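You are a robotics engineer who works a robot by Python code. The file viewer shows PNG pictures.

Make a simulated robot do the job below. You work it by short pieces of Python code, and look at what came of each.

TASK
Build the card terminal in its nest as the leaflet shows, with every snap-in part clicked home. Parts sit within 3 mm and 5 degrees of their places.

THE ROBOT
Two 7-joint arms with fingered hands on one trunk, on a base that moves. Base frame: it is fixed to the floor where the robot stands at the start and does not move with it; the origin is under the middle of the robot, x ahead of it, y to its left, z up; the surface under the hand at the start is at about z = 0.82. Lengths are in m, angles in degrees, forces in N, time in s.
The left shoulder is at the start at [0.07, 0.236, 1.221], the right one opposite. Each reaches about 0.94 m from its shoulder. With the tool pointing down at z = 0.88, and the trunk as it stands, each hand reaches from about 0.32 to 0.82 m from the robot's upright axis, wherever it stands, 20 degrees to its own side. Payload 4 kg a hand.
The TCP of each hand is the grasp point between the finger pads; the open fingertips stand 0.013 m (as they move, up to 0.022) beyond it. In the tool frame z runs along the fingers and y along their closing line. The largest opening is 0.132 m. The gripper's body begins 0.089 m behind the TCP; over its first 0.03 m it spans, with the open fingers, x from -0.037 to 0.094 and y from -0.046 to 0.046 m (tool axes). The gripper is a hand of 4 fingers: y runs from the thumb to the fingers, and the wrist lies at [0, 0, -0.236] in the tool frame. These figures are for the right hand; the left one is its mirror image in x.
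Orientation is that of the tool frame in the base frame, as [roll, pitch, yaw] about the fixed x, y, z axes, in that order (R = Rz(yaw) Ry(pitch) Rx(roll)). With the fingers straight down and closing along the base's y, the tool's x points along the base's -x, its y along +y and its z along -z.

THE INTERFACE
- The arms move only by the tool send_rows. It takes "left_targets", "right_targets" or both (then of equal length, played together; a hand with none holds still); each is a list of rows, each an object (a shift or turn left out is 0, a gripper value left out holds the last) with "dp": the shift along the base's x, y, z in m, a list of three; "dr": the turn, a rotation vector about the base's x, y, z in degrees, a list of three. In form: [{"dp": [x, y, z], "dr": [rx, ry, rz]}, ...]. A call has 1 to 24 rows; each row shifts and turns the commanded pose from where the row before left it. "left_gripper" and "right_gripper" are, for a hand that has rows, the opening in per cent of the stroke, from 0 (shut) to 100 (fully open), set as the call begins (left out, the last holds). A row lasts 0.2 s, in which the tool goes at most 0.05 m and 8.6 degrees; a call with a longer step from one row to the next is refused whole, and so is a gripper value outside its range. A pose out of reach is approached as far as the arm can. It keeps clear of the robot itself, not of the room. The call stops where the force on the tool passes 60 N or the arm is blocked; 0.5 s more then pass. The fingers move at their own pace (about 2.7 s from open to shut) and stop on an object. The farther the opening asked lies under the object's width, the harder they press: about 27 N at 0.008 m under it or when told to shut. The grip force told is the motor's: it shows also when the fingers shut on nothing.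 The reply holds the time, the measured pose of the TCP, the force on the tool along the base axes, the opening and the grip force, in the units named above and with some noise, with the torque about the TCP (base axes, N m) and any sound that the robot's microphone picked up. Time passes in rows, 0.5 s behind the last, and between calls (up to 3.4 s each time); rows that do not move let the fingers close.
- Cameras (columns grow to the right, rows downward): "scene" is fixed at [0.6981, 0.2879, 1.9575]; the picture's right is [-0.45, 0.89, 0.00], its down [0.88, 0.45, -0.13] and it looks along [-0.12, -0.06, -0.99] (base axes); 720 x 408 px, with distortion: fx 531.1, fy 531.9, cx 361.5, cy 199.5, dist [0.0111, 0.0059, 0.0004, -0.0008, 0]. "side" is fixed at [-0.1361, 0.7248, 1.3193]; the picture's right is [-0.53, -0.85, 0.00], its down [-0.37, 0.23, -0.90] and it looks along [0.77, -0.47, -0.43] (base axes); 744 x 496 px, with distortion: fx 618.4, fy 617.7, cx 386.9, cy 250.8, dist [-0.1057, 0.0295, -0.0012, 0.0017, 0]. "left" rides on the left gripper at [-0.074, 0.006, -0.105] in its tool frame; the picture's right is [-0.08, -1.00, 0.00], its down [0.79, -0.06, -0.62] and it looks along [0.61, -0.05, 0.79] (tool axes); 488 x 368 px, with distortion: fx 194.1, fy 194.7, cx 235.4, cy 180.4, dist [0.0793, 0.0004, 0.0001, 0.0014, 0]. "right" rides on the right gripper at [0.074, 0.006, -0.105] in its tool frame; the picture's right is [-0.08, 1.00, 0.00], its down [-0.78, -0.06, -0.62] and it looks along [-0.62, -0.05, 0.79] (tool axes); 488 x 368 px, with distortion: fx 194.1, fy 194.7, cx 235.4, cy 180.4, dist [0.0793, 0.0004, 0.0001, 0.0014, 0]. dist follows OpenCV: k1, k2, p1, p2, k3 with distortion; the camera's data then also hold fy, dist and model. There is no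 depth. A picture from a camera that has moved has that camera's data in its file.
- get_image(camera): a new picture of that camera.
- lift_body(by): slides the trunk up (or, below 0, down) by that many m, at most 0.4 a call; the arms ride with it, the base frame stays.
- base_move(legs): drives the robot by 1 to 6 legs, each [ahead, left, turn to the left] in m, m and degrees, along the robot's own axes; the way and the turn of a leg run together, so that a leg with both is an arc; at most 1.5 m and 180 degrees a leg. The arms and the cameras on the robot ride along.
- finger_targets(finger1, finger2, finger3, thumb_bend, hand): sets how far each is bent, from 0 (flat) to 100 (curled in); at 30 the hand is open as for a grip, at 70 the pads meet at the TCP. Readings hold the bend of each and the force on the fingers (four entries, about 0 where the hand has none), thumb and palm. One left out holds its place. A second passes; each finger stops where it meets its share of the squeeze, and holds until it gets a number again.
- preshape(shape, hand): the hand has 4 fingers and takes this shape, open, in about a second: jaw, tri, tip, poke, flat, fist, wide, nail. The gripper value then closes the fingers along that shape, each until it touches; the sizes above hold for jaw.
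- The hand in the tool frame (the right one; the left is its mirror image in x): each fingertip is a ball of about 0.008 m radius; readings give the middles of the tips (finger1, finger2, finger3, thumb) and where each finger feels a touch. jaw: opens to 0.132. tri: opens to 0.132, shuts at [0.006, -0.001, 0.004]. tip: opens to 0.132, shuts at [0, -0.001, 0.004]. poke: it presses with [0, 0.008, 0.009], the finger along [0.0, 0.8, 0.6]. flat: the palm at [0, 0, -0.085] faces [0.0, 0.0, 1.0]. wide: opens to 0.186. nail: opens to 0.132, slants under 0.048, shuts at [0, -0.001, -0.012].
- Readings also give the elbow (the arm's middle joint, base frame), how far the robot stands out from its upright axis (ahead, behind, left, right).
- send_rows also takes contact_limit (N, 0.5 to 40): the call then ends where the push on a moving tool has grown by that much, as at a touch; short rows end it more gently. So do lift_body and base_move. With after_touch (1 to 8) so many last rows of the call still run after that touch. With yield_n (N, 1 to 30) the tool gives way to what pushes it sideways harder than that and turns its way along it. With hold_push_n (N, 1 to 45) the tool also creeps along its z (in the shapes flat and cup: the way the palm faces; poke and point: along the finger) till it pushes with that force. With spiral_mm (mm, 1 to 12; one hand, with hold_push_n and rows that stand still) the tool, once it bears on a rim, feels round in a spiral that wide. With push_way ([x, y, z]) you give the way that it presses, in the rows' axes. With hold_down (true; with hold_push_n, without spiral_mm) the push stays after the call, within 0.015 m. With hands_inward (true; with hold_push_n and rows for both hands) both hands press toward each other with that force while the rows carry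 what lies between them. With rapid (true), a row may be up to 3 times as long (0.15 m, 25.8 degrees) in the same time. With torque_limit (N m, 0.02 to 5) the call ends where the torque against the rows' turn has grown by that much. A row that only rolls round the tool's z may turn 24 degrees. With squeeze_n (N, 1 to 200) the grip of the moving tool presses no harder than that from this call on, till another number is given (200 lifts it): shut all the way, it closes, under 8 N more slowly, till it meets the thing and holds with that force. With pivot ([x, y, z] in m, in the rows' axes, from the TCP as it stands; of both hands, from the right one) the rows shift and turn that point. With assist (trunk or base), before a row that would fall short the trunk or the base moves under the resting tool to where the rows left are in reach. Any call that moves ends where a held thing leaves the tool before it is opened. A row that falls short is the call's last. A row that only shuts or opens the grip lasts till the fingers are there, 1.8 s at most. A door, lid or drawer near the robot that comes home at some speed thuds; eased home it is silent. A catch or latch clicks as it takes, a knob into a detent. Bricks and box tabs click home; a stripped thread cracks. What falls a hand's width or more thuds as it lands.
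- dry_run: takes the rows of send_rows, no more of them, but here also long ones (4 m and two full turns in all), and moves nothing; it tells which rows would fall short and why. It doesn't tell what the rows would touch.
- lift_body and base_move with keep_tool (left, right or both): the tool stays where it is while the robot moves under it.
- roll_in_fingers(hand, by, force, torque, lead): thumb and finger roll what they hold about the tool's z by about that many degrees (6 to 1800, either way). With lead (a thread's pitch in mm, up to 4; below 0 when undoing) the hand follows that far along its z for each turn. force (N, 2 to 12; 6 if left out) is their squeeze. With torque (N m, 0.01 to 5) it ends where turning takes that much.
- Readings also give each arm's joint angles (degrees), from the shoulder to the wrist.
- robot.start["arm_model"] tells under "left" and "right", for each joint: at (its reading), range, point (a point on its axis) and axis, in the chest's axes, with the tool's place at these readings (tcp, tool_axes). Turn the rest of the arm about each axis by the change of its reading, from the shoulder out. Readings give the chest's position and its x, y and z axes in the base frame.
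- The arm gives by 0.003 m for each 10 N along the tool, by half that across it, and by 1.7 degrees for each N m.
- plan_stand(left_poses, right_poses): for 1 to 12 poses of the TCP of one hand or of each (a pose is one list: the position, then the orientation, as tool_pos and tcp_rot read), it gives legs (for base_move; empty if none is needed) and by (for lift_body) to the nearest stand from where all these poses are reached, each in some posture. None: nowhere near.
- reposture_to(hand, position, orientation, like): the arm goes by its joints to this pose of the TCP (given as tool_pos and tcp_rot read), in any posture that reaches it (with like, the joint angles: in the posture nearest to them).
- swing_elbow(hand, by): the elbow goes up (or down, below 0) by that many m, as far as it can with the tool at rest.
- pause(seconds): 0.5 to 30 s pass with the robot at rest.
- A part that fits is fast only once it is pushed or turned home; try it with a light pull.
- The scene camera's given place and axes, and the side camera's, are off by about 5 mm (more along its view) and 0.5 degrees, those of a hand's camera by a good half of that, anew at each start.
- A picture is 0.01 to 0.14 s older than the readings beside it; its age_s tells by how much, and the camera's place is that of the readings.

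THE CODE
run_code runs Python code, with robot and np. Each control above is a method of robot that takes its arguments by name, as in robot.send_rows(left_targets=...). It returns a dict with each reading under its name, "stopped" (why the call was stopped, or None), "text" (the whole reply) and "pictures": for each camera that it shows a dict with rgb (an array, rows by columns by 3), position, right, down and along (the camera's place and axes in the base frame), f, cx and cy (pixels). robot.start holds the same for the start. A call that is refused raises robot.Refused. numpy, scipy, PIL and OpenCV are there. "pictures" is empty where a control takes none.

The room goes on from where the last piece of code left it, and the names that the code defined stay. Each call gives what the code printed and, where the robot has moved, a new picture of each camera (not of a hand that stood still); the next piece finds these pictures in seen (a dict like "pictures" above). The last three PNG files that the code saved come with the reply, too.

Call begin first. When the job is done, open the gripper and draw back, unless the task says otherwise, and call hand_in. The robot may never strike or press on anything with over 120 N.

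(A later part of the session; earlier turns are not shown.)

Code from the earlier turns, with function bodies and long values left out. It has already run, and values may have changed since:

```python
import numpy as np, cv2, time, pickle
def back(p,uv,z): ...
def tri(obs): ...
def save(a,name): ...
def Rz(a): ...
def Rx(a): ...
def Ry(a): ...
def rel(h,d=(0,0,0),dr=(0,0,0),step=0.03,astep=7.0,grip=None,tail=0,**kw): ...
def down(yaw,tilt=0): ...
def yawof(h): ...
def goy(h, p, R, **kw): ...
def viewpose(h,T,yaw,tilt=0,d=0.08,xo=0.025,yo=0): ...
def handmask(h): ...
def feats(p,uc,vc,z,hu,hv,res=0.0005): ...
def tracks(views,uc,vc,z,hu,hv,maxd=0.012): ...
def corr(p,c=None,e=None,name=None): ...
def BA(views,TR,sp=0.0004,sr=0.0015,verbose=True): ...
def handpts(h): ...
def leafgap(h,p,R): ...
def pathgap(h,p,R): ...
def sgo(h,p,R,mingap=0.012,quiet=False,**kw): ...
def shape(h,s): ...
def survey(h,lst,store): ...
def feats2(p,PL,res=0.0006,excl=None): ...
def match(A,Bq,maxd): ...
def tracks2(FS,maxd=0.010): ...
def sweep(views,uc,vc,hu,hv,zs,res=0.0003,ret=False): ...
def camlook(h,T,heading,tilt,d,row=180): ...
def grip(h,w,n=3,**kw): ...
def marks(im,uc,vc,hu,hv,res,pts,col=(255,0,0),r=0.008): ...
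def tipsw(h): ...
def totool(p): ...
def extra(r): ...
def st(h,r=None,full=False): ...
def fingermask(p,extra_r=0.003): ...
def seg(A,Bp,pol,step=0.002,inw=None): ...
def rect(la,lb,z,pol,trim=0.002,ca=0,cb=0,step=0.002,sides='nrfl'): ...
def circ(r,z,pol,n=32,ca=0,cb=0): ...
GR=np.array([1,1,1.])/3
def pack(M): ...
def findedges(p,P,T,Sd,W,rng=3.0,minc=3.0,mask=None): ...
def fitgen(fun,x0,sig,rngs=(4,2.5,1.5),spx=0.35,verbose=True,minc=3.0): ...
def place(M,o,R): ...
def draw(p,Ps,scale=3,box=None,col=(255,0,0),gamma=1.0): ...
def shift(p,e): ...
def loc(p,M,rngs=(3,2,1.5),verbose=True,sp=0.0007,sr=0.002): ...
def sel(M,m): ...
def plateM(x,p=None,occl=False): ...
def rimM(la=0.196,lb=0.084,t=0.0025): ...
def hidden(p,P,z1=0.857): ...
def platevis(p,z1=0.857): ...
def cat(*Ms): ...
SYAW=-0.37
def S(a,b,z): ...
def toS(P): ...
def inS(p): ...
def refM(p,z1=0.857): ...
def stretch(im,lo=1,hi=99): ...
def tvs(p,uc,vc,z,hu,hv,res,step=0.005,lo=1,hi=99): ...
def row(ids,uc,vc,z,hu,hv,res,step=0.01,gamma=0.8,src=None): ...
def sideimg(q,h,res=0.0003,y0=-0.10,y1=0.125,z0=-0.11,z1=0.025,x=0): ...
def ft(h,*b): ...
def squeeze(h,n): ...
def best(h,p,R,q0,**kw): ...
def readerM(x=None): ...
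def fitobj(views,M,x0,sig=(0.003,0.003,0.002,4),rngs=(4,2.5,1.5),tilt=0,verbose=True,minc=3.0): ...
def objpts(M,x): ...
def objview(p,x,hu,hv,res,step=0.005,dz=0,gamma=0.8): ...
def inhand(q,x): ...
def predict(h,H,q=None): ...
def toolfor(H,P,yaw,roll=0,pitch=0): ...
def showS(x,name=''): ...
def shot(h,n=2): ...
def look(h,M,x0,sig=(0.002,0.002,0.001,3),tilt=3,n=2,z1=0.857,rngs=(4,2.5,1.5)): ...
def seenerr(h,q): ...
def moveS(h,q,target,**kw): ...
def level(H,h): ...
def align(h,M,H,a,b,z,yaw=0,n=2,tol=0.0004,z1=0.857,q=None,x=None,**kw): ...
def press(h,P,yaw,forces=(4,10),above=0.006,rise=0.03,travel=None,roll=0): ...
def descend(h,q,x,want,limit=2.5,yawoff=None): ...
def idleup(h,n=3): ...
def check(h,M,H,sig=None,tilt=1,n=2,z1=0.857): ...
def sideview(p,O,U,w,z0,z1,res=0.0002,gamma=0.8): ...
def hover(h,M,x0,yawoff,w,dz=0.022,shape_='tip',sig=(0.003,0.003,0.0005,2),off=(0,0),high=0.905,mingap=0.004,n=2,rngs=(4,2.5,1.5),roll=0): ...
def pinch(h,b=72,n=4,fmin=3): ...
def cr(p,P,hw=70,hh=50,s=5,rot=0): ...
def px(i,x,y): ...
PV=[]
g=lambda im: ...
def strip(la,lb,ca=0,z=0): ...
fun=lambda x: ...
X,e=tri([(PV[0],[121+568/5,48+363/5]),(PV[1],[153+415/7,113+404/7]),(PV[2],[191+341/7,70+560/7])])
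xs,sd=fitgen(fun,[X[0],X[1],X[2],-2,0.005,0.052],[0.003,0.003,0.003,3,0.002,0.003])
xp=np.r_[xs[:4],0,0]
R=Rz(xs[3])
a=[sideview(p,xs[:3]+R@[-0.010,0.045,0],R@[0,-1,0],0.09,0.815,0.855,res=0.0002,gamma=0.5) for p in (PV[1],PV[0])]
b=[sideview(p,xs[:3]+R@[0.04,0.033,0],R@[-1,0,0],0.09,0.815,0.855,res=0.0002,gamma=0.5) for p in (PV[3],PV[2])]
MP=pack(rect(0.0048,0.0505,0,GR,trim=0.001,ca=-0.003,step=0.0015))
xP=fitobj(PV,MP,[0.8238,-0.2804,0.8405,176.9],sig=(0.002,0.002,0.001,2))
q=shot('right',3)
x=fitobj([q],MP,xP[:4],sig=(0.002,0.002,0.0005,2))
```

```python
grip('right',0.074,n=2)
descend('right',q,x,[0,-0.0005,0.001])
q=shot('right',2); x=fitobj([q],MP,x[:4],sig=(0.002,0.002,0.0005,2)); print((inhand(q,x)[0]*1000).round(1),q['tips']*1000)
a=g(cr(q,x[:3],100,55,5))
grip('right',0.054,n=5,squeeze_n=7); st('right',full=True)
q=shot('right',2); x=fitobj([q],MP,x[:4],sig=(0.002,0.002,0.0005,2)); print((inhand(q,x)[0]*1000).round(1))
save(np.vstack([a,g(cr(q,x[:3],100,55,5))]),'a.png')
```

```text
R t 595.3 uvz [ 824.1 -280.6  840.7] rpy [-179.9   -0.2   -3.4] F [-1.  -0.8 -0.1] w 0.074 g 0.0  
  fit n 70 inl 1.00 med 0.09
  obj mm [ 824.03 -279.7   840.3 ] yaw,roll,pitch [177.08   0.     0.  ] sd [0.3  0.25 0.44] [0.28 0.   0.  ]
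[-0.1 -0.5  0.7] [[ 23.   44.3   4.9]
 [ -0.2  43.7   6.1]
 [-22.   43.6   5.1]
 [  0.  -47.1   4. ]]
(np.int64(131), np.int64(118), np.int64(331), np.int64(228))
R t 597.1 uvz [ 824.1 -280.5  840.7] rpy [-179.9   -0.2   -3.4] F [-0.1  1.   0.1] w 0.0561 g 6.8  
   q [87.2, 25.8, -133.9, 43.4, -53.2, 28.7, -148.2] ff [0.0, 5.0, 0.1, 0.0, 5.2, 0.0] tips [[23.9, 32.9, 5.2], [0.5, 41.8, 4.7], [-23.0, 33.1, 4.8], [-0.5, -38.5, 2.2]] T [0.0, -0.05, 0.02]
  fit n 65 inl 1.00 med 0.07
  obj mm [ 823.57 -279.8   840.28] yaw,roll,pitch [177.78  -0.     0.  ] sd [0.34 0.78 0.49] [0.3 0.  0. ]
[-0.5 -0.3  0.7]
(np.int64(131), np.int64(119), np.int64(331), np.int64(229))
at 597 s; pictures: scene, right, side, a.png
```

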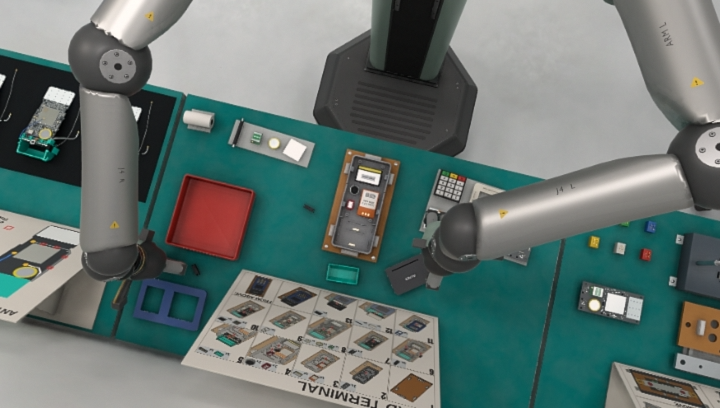

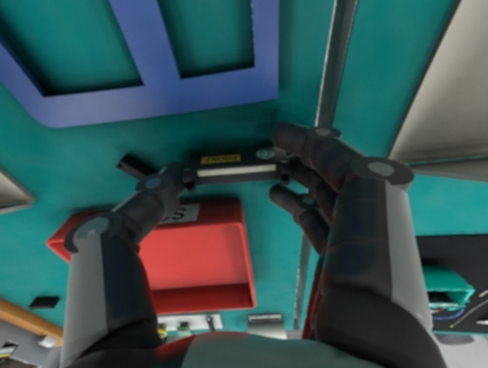

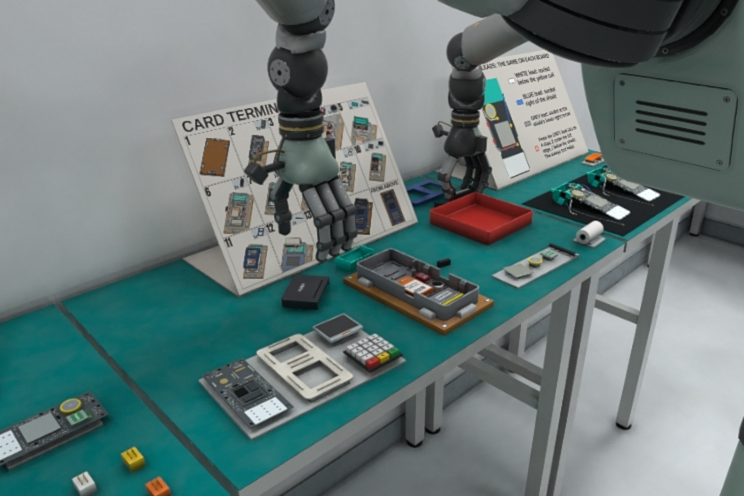

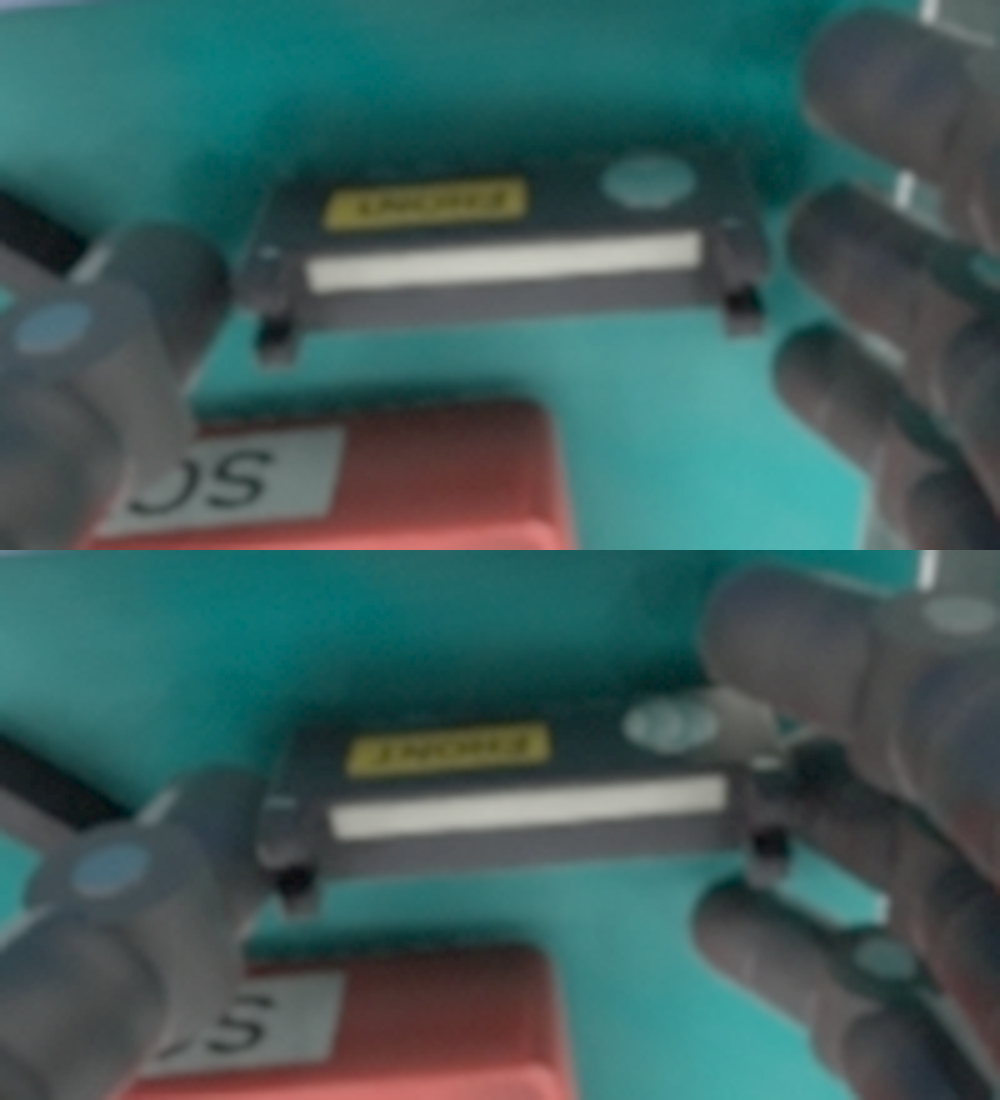

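```python
H=inhand(q,x)
rel('right',[0,0,0.012],step=0.003); st('right',full=True)
q=shot('right',2); x=fitobj([q],MP,predict('right',H,q),sig=(0.002,0.002,0.001,2)); print((inhand(q,x)[0]*1000).round(1))
save(g(cr(q,x[:3],100,55,5)),'a.png')
```

```text
R t 598.5 uvz [ 823.7 -279.8  854.2] rpy [-179.9   -0.2   -3.4] F [-0.6  0.4 -0.5] w 0.0564 g 7.4  
   q [88.8, 26.5, -133.7, 45.0, -54.2, 28.5, -148.2] ff [0.1, 5.1, 0.0, 0.0, 5.1, 0.0] tips [[23.9, 32.9, 5.2], [0.5, 41.8, 4.7], [-23.0, 33.1, 4.8], [-0.5, -38.5, 2.2]] T [0.02, 0.0, 0.02]
  fit n 65 inl 0.98 med 0.06
  obj mm [ 824.2  -279.53  853.14] yaw,roll,pitch [177.84   0.06  -0.09] sd [0.63 1.76 0.9 ] [0.29 0.   0.  ]
[-0.5 -0.1  0.9]
(np.int64(132), np.int64(119), np.int64(332), np.int64(229))
at 598 s; pictures: scene, right, side, a.png
```

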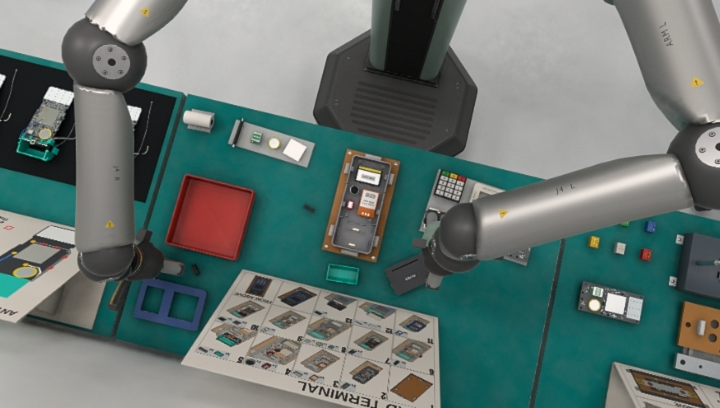

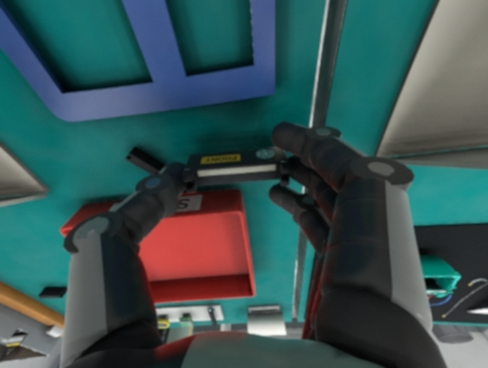

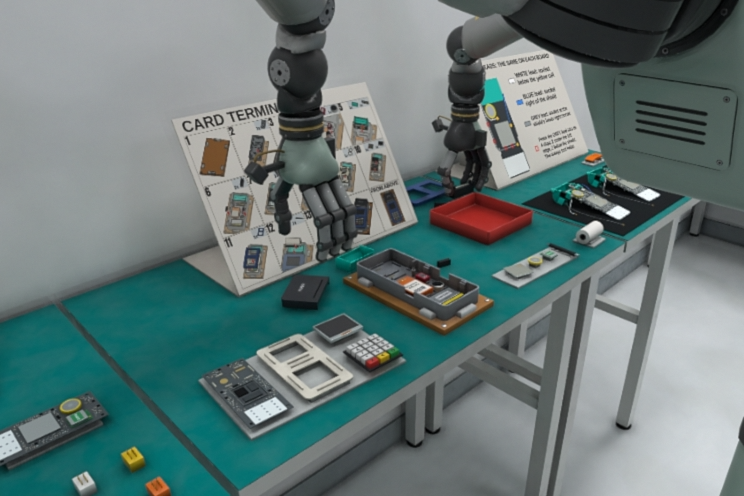

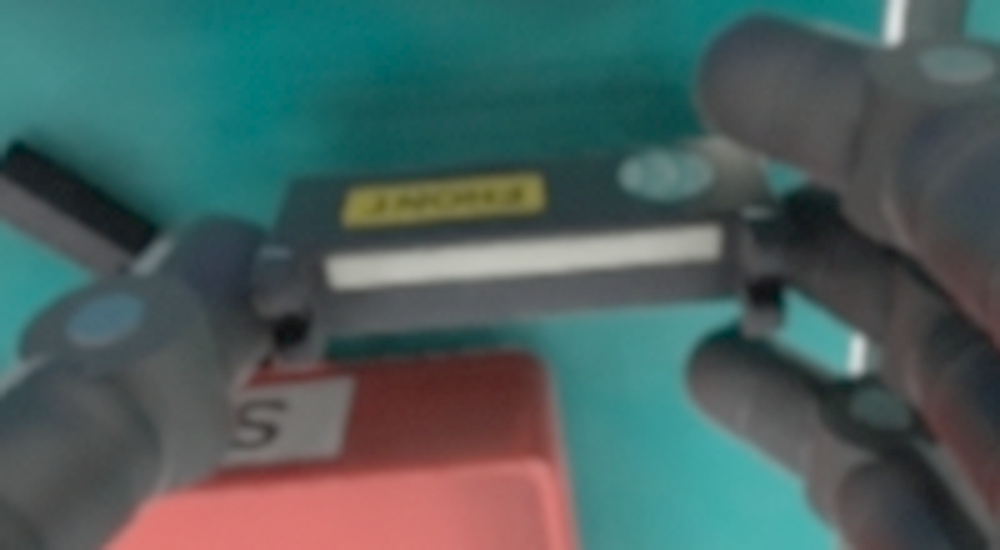

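```python
H=inhand(q,x)
rel('right',[0,0,0.04],step=0.01)
sgo('right',[0.76,-0.24,0.895],down(300),step=0.015,astep=6,quiet=True)
sgo('right',[0.72,-0.14,0.895],down(235),step=0.015,astep=6,quiet=True)
sgo('right',[0.72,-0.05,0.885],down(179),step=0.015,astep=6)
sgo('right',[0.72,-0.05,0.848],down(179),step=0.008); st('right',full=True)
q=shot('right',2); x=fitobj([q],MP,predict('right',H,q),sig=(0.002,0.002,0.001,2)); print((inhand(q,x)[0]*1000).round(1))
save(g(cr(q,x[:3],100,55,5)),'a.png')
```

```text
R t 607.4 uvz [719.6 -51.3 883.9] rpy [-179.9   -0.1  179.2] F [ 0.4 -0.3 -0.8] w 0.0564 g 7.5  
R t 609.2 uvz [721.6 -49.3 848.3] rpy [-179.9   -0.2  179.3] F [ 0.1 -0.  -0.7] w 0.0564 g 7.4  
R t 609.2 uvz [721.6 -49.3 848.3] rpy [-179.9   -0.2  179.3] F [ 0.1 -0.  -0.7] w 0.0564 g 7.4  
   q [82.1, 25.7, -106.8, 80.2, -69.0, -3.8, 55.5] ff [0.0, 5.1, 0.0, 0.1, 5.1, 0.0] tips [[23.9, 32.9, 5.2], [0.5, 41.8, 4.7], [-23.0, 33.1, 4.8], [-0.5, -38.5, 2.2]] T [-0.02, -0.02, -0.01]
  fit n 64 inl 1.00 med 0.07
  obj mm [721.84 -49.28 847.61] yaw,roll,pitch [ 0.5  -0.04  0.01] sd [0.62 2.   0.9 ] [0.29 0.   0.  ]
[-0.6 -0.1  1. ]
(np.int64(132), np.int64(119), np.int64(332), np.int64(229))
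at 609 s; pictures: scene, right, side, a.png
```

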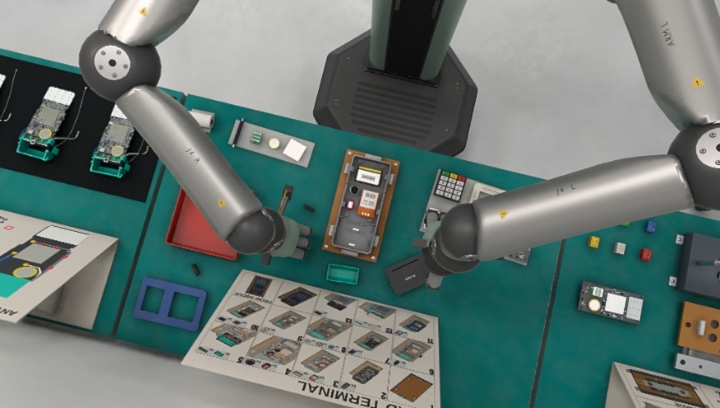

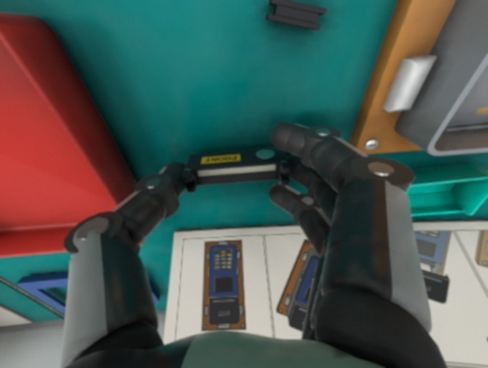

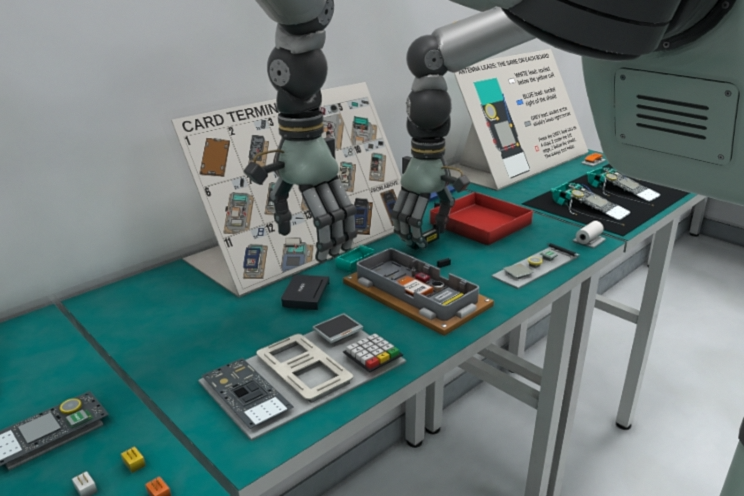

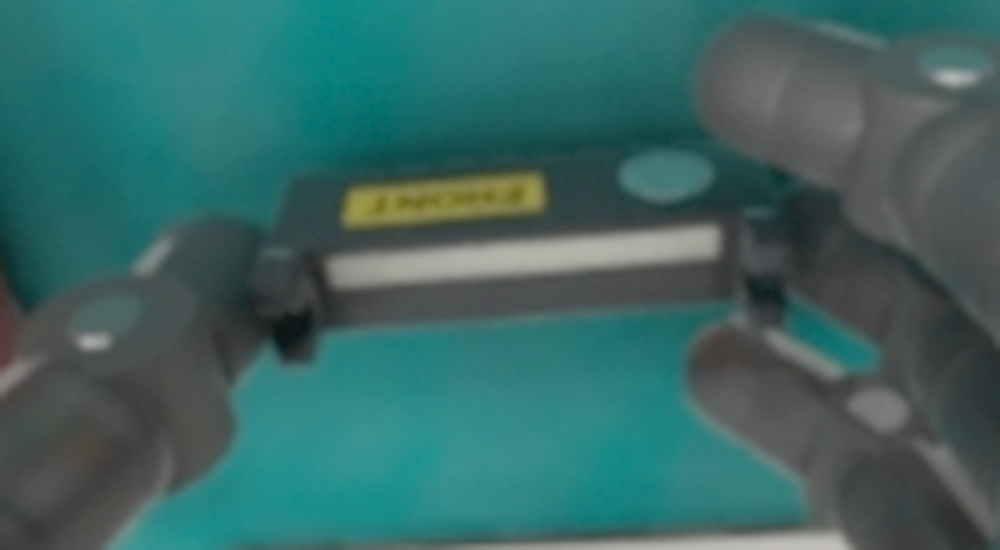

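```python
rel('right',[0,0,-0.010],step=0.001,contact_limit=2); st('right')
grip('right',0.078,n=4); squeeze('right',200)
rel('right',[0,0,0.04],step=0.008)
q=shot('right',2); x=fitobj([q],MP,[x[0],x[1],0.8404,x[3]],sig=(0.002,0.002,0.0003,2))
q,x=hover('right',MP,x,90,0.026,dz=0.024,shape_=None,high=0.885)
st('right',full=True)
save(g(cr(q,x[:3],70,70,6)),'a.png')
```

```text
R t 611.9 uvz [723.1 -49.2 840.4] rpy [180.   -0.2 179.3] F [0.6 0.5 1.1] w 0.0562 g 6.7 STOP: stopped in row 10 (right hand): the force on the tool changed by as much as was asked; the comm 
  fit n 70 inl 1.00 med 0.04
  obj mm [721.27 -47.73 840.4 ] yaw,roll,pitch [-0.09  0.   -0.  ] sd [0.16 0.29 0.29] [0.3 0.  0. ]
R t 621.4 uvz [721.9 -48.  864.2] rpy [179.9   0.   89.9] F [ 0.2 -0.  -1. ] w 0.0251 g 0.0  
  fit n 70 inl 1.00 med 0.26
  obj mm [722.04 -47.94 840.3 ] yaw,roll,pitch [-0.08 -0.   -0.  ] sd [0.09 0.37 0.47] [0.32 0.   0.  ]
   part in tool [-0.25 -0.31 24.04] tips [[23.6, 20.7, 4.7], [0.1, 21.4, 5.1], [-22.8, 20.9, 6.6], [0.0, -22.0, 3.2]]
R t 621.4 uvz [721.9 -48.  864.2] rpy [179.9   0.   89.9] F [ 0.2 -0.  -1. ] w 0.0251 g 0.0  
   q [81.1, 26.5, -102.3, 81.0, -72.6, -5.6, 144.4] ff [0.1, 0.0, 0.0, 0.0, 0.1, 0.0] tips [[23.6, 20.7, 4.7], [0.1, 21.4, 5.1], [-22.8, 20.9, 6.6], [0.0, -22.0, 3.2]] T [0.01, -0.02, 0.0]
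(np.int64(162), np.int64(85), np.int64(302), np.int64(225))
at 621 s; pictures: scene, right, side, a.png
```

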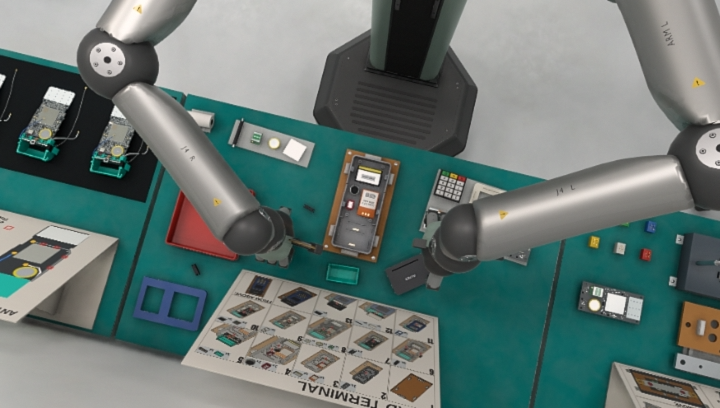

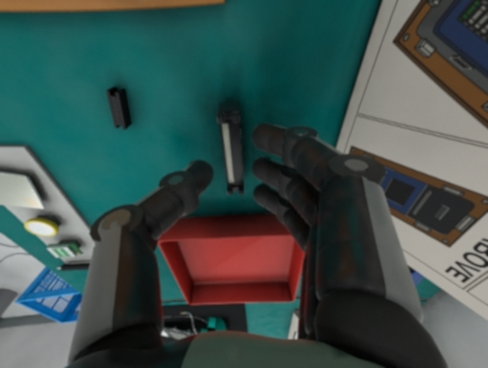

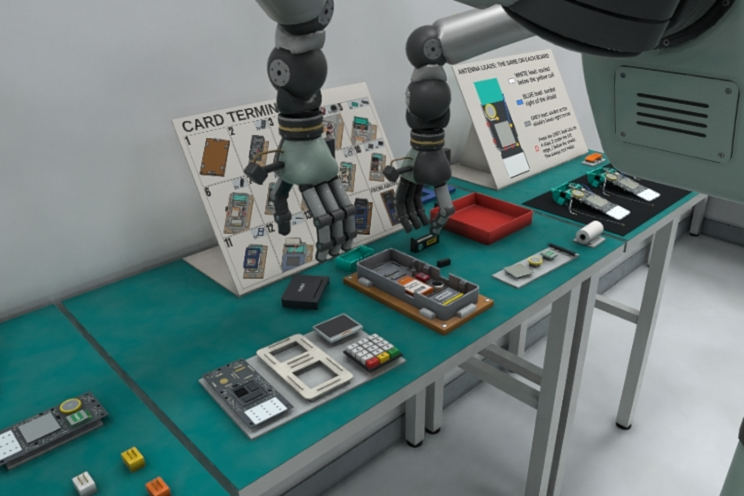

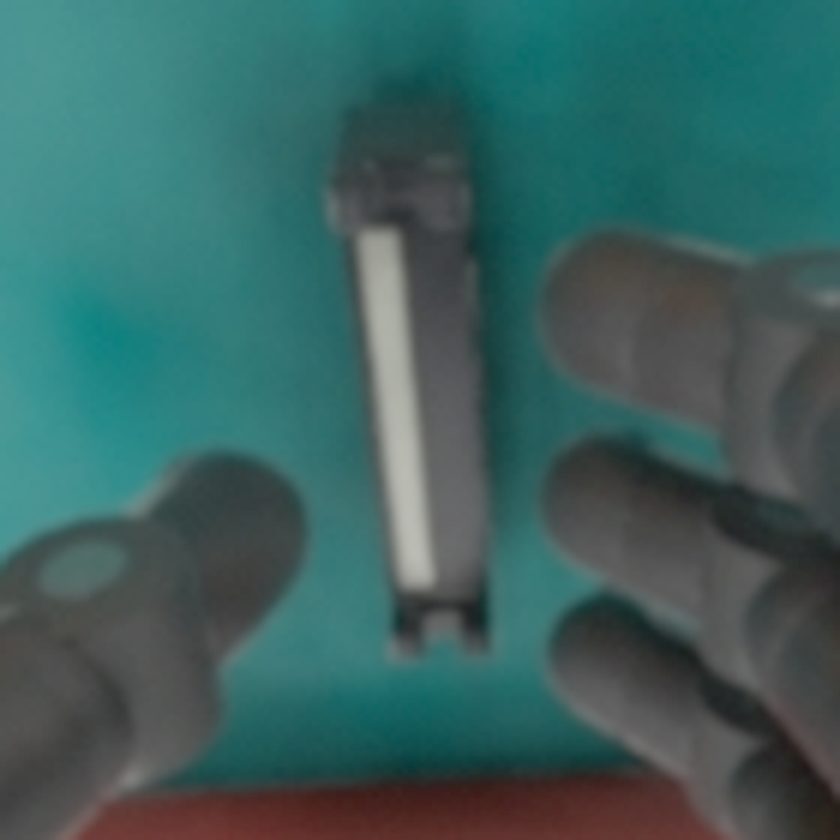

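```python
descend('right',q,x,[0,0,-0.001])
q=shot('right',2); x=fitobj([q],MP,x[:4],sig=(0.002,0.002,0.0003,2)); print((inhand(q,x)[0]*1000).round(1))
grip('right',0.002,n=5,squeeze_n=7); st('right',full=True)
q=shot('right',2); x=fitobj([q],MP,x[:4],sig=(0.002,0.002,0.0003,2)); H=inhand(q,x); print((H[0]*1000).round(1))
a=g(cr(q,x[:3],60,60,6))
rel('right',[0,0,0.012],step=0.003); st('right',full=True)
q=shot('right',2); x=fitobj([q],MP,predict('right',H,q),sig=(0.002,0.002,0.0005,2),tilt=2); print((inhand(q,x)[0]*1000).round(1))
save(np.hstack([a,g(cr(q,x[:3],60,60,6))]),'a.png')
```

```text
R t 624.6 uvz [722.7 -47.4 838.9] rpy [179.9   0.   89.9] F [ 0.6 -0.2  0. ] w 0.0251 g 0.0  
  fit n 70 inl 0.54 med 0.20
  obj mm [721.53 -47.   840.26] yaw,roll,pitch [-0.13 -0.   -0.  ] sd [0.09 0.32 0.29] [0.3 0.  0. ]
[-0.5 -0.1 -1.1]
R t 626.6 uvz [722.8 -47.4 839. ] rpy [179.9   0.   89.9] F [-0.1 -0.5  0.1] w 0.0108 g 6.5  
   q [80.7, 25.6, -105.3, 79.4, -69.5, -5.0, 144.1] ff [1.9, 2.0, 2.4, 0.0, 6.3, 0.0] tips [[22.8, 14.2, 5.5], [0.1, 13.0, 5.1], [-23.2, 12.4, 5.8], [0.2, -15.0, 3.4]] T [0.0, 0.04, 0.02]
  fit n 60 inl 0.62 med 0.17
  obj mm [720.73 -47.52 840.26] yaw,roll,pitch [-2.51 -0.   -0.  ] sd [0.09 0.34 0.29] [0.32 0.   0.  ]
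[-1. -1. -1.]
(np.int64(170), np.int64(116), np.int64(290), np.int64(236))
R t 627.7 uvz [721.3 -47.1 850.3] rpy [179.9   0.   89.9] F [ 0.2  0.9 -0.8] w 0.0107 g 7.4  
   q [81.7, 26.0, -104.6, 80.7, -70.7, -4.8, 144.7] ff [2.1, 2.0, 2.3, 0.0, 6.3, 0.0] tips [[22.8, 14.2, 5.5], [0.1, 13.0, 5.1], [-23.2, 12.4, 5.8], [0.2, -15.0, 3.4]] T [0.01, -0.03, 0.01]
  fit n 59 inl 0.63 med 0.15
  obj mm [720.93 -47.49 851.  ] yaw,roll,pitch [-2.54  0.28 -0.13] sd [0.09 0.42 0.49] [0.32 0.89 1.98]
[-1.1 -1.  -1. ]
(np.int64(170), np.int64(116), np.int64(290), np.int64(236))
at 628 s; pictures: scene, right, side, a.png
```

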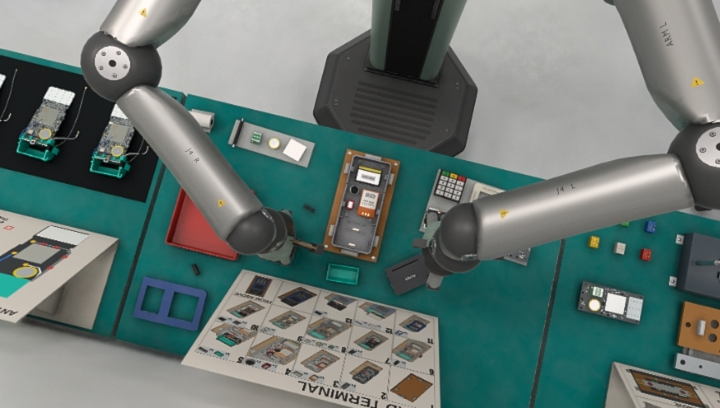

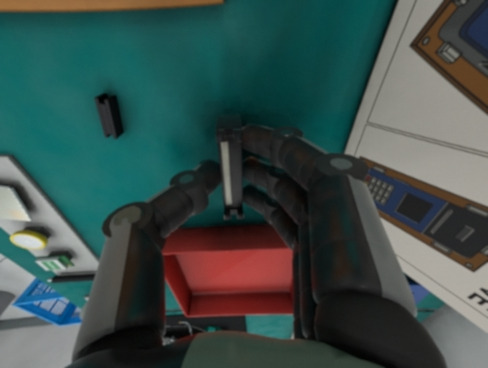

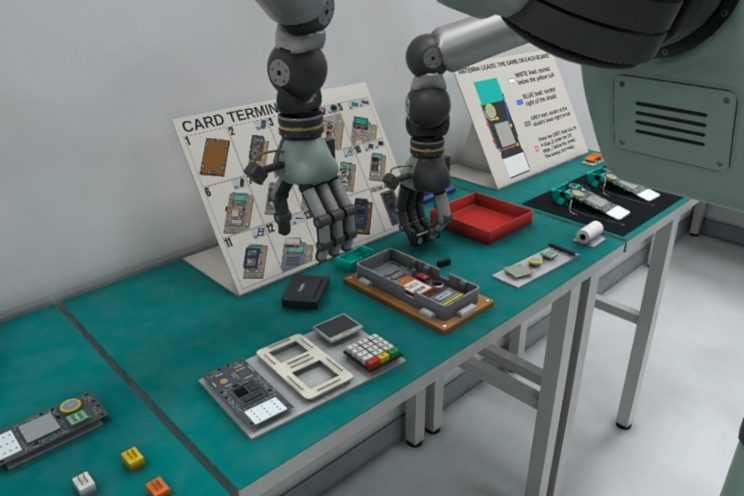

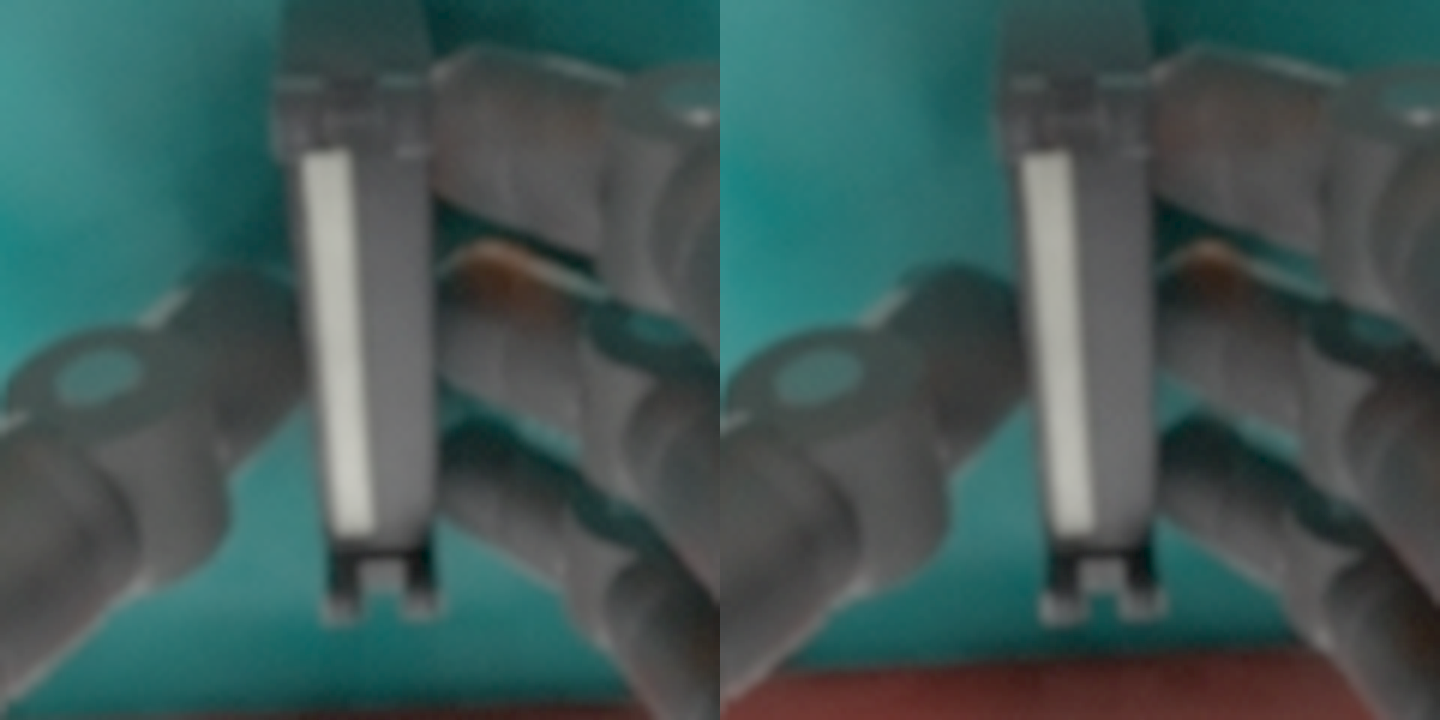

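```python
sgo('left',[0.66,0.40,0.96],down(-88),astep=8)
MP=pack(rect(0.0058,0.0505,0,GR,trim=0.001,ca=-0.003,step=0.0015))
x=fitobj([q],MP,x[:4],sig=(0.002,0.002,0.0002,2)); H=inhand(q,x); print((H[0]*1000).round(1))
rel('right',[0,0,0.04],step=0.01)
p,R=toolfor(H,S(0.049,0,0.89),SYAW); sgo('right',p,R,step=0.015)
p,R=toolfor(H,S(0.049,0,0.872),SYAW); sgo('right',p,R,step=0.008); st('right',full=True)
q,x=check('right',MP,H,tilt=0)
def boxpts(la,lb,z0,z1,step=0.002):
    o=[m[0] for m in rect(la,lb,z0,None,trim=0,step=step)+rect(la,lb,z1,None,trim=0,step=step)]
    for a in (-1,1):
        for b in (-1,1): o+=[np.array([a*la/2,b*lb/2,z]) for z in np.arange(min(z0,z1),max(z0,z1),step)]
    return np.array(o)
def W(P,x): return x[:3]+P@(Rz(x[3])@Ry(x[5])@Rx(x[4])).T
seat=np.array([S(0.049+m[0][0],m[0][1],0.8335) for m in rect(0.014,0.066,0,None,trim=0)])
save(draw(q,[W(boxpts(0.014,0.066,0,-0.020),x),seat],scale=6,box=(150,70,310,240),gamma=0.6),'a.png')
```

```text
L t 630.1 uvz [661.6 397.  960.6] rpy [179.8   0.1 -87.7] F [-0.1  0.  -0.7] w 0.0882 g 0.0  
  fit n 39 inl 1.00 med 0.08
  obj mm [720.4  -47.46 850.99] yaw,roll,pitch [-2.58  0.   -0.  ] sd [0.09 0.28 0.2 ] [0.33 0.   0.  ]
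[-1.  -1.5 -0.9]
R t 634.6 uvz [665.9  94.  890.2] rpy [179.9   0.   92.4] F [-0.2 -0.6 -0.8] w 0.0106 g 7.4  
R t 635.9 uvz [664.5  98.  871.5] rpy [180.   0.  92.] F [ 0.   0.1 -0.3] w 0.0106 g 6.8  
R t 635.9 uvz [664.5  98.  871.5] rpy [180.   0.  92.] F [ 0.   0.1 -0.3] w 0.0106 g 6.8  
   q [82.0, 9.9, -104.6, 83.8, -73.2, -6.4, 161.8] ff [1.8, 2.2, 2.2, 0.0, 6.2, 0.1] tips [[22.8, 14.2, 5.5], [-0.4, 12.2, 5.6], [-22.8, 11.2, 5.9], [0.2, -15.0, 3.4]] T [0.0, -0.01, -0.03]
part in shell frame mm [ 49.17   3.05 872.92] yaw -0.23 roll -0.0 pitch -0.0
   tcp (seen) [ 50.95   4.08 872.04] read [ 50.24   3.19 871.5 ] in hand [-0.95 -1.82 -0.88]
at 636 s; pictures: scene, right, left, side, a.png
```

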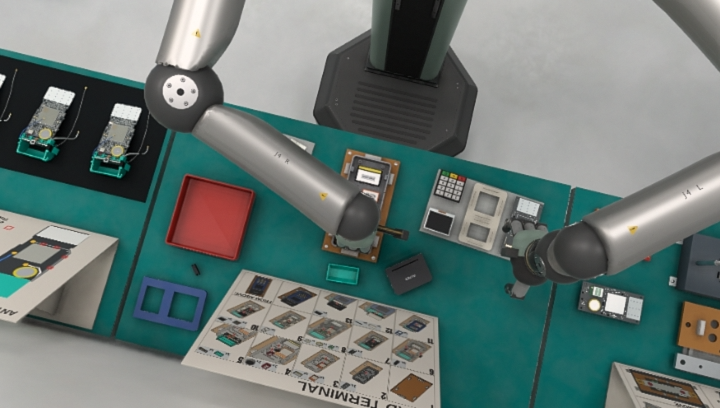

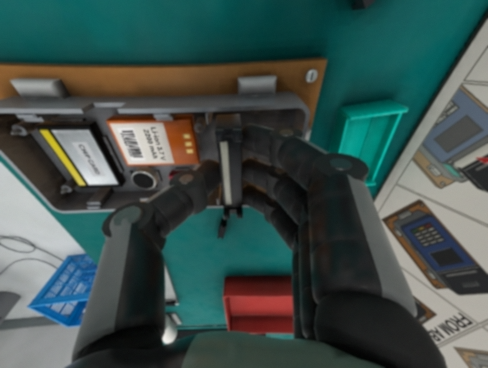

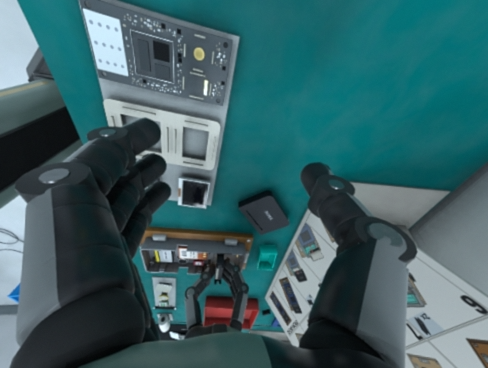

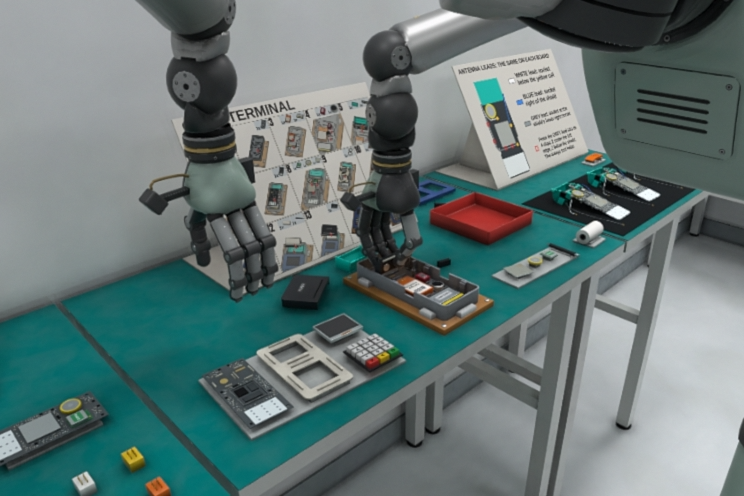

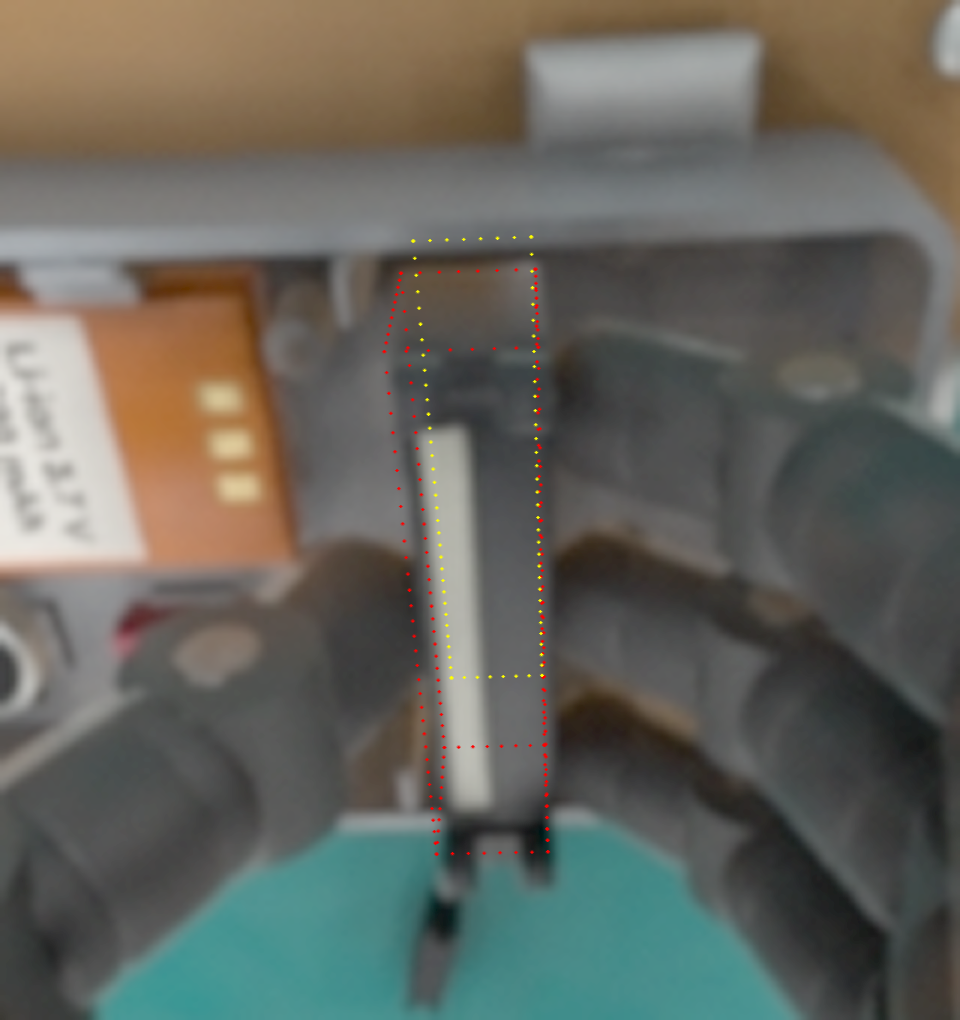

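```python
MP=pack(rect(0.0056,0.0505,0,GR,trim=0.001,ca=-0.0039,step=0.0015))
x=fitobj([q],MP,x[:4]+[0.001,0,0,0],sig=(0.002,0.002,0.0002,2)); H=inhand(q,x); print((H[0]*1000).round(1))
q,x=align('right',MP,H,0.049,0,0.866,n=1,q=q,x=x,contact_limit=3)
q,x=align('right',MP,H,0.049,0,0.860,n=2,q=q,x=x,contact_limit=3)
save(draw(q,[W(boxpts(0.014,0.066,0,-0.020),x),seat],scale=6,box=(150,70,310,240),gamma=0.6),'a.png')
```

```text
fit n 39 inl 0.97 med 0.09
  obj mm [664.39  97.81 872.91] yaw,roll,pitch [-0.61  0.   -0.  ] sd [0.09 0.28 0.2 ] [0.34 0.   0.  ]
[-1.  -0.8 -0.9]
part in shell frame mm [ 48.88  -0.38 865.7 ] yaw -0.29 roll 0.2 pitch 0.0
   tcp (seen) [ 49.66   0.68 864.87] read [ 49.26  -0.17 863.7 ] in hand [-1.03 -0.82 -0.83]
part in shell frame mm [ 48.42   0.06 860.32] yaw -0.34 roll 0.1 pitch 0.1
   tcp (seen) [ 49.18   1.13 859.48] read [ 48.68  -0.04 858.1 ] in hand [-1.04 -0.81 -0.84]
part in shell frame mm [ 49.04  -0.2  859.75] yaw 0.16 roll 0.1 pitch 0.2
   tcp (seen) [ 49.8    0.88 858.92] read [ 49.22  -0.37 858.8 ] in hand [-1.05 -0.81 -0.83]
at 638 s; pictures: scene, right, side, a.png
```

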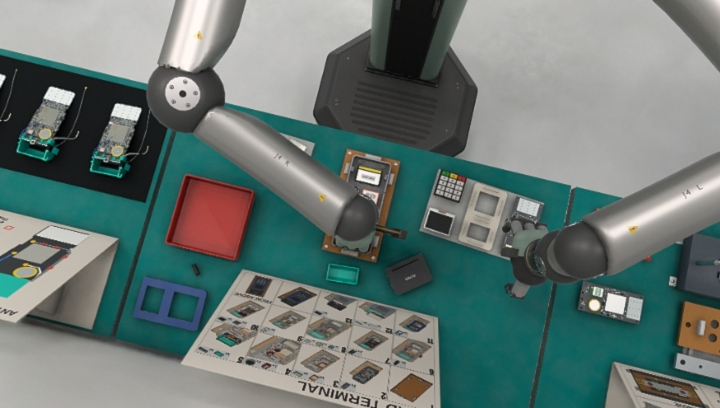

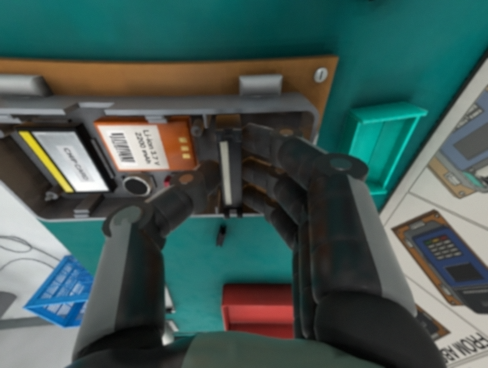

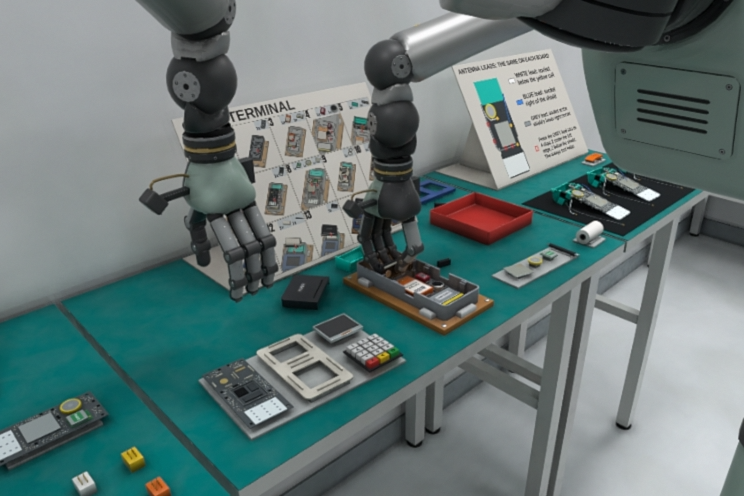

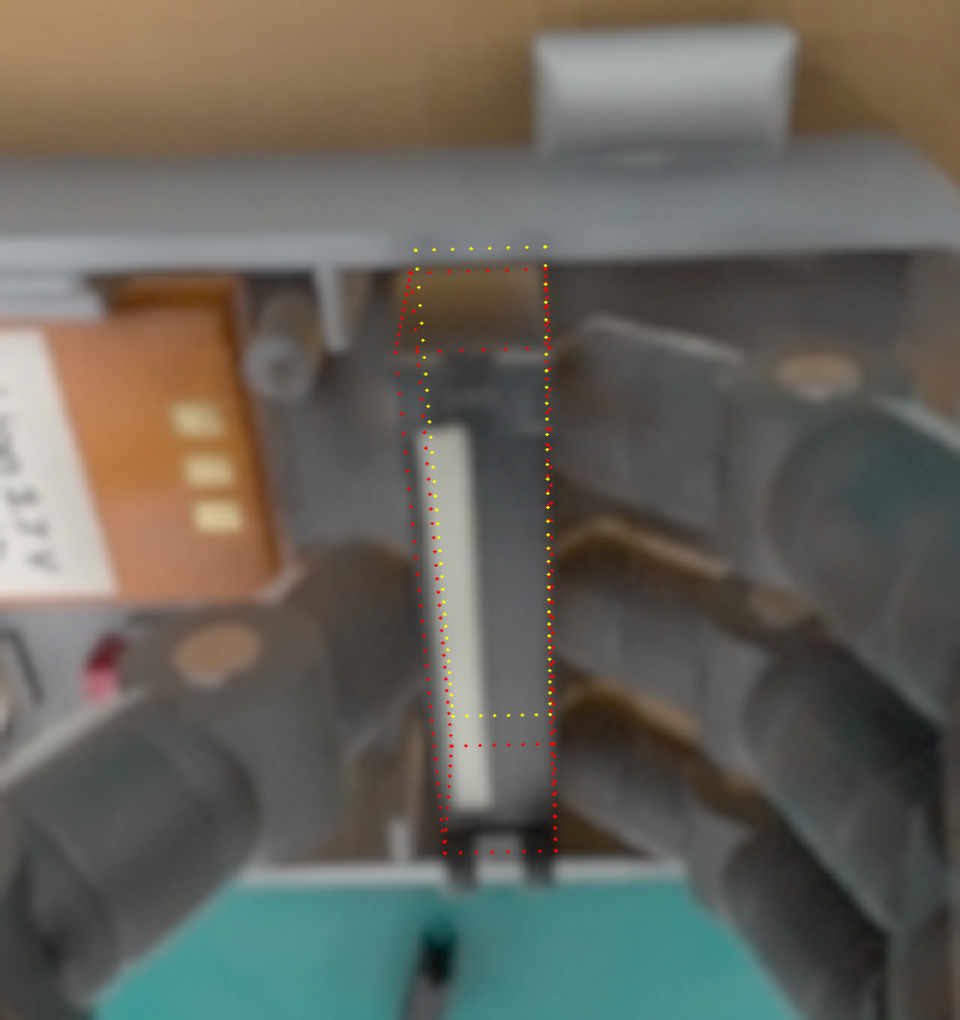

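```python
r=rel('right',[0,0,-0.010],step=0.001,contact_limit=3); st('right',full=True); print(r.get('right_touch'))
q,x=check('right',MP,H,tilt=1)
save(draw(q,[W(boxpts(0.014,0.066,0,-0.020),x)],scale=6,box=(150,70,310,240),gamma=0.6),'a.png')
```

```text
R t 640.7 uvz [664.8  95.  853.1] rpy [179.9   0.1  92.3] F [ 0.6 -1.4  0.5] w 0.0105 g 6.6 STOP: stopped in row 9 (right hand): the force on the tool changed by as much as was asked; the comma 
   q [81.5, 9.7, -106.7, 82.9, -70.9, -6.3, 160.8] ff [2.0, 2.5, 2.1, 0.0, 6.3, 0.0] tips [[22.7, 13.3, 4.8], [-0.4, 12.2, 5.6], [-22.8, 11.2, 5.9], [0.2, -15.0, 3.4]] T [-0.02, 0.02, -0.03]
[[0.0231, 0.0074, 0.0049], [0.0002, 0.0061, 0.005], [-0.0237, 0.0045, 0.0061], [-0.0004, -0.0076, 0.003]]
part in shell frame mm [ 49.51  -0.28 854.24] yaw -0.05 roll 0.0 pitch 0.1
   tcp (seen) [ 50.43   0.95 853.39] read [ 50.59   0.24 853.1 ] in hand [-1.18 -0.98 -0.85]
at 641 s; pictures: scene, right, side, a.png
```

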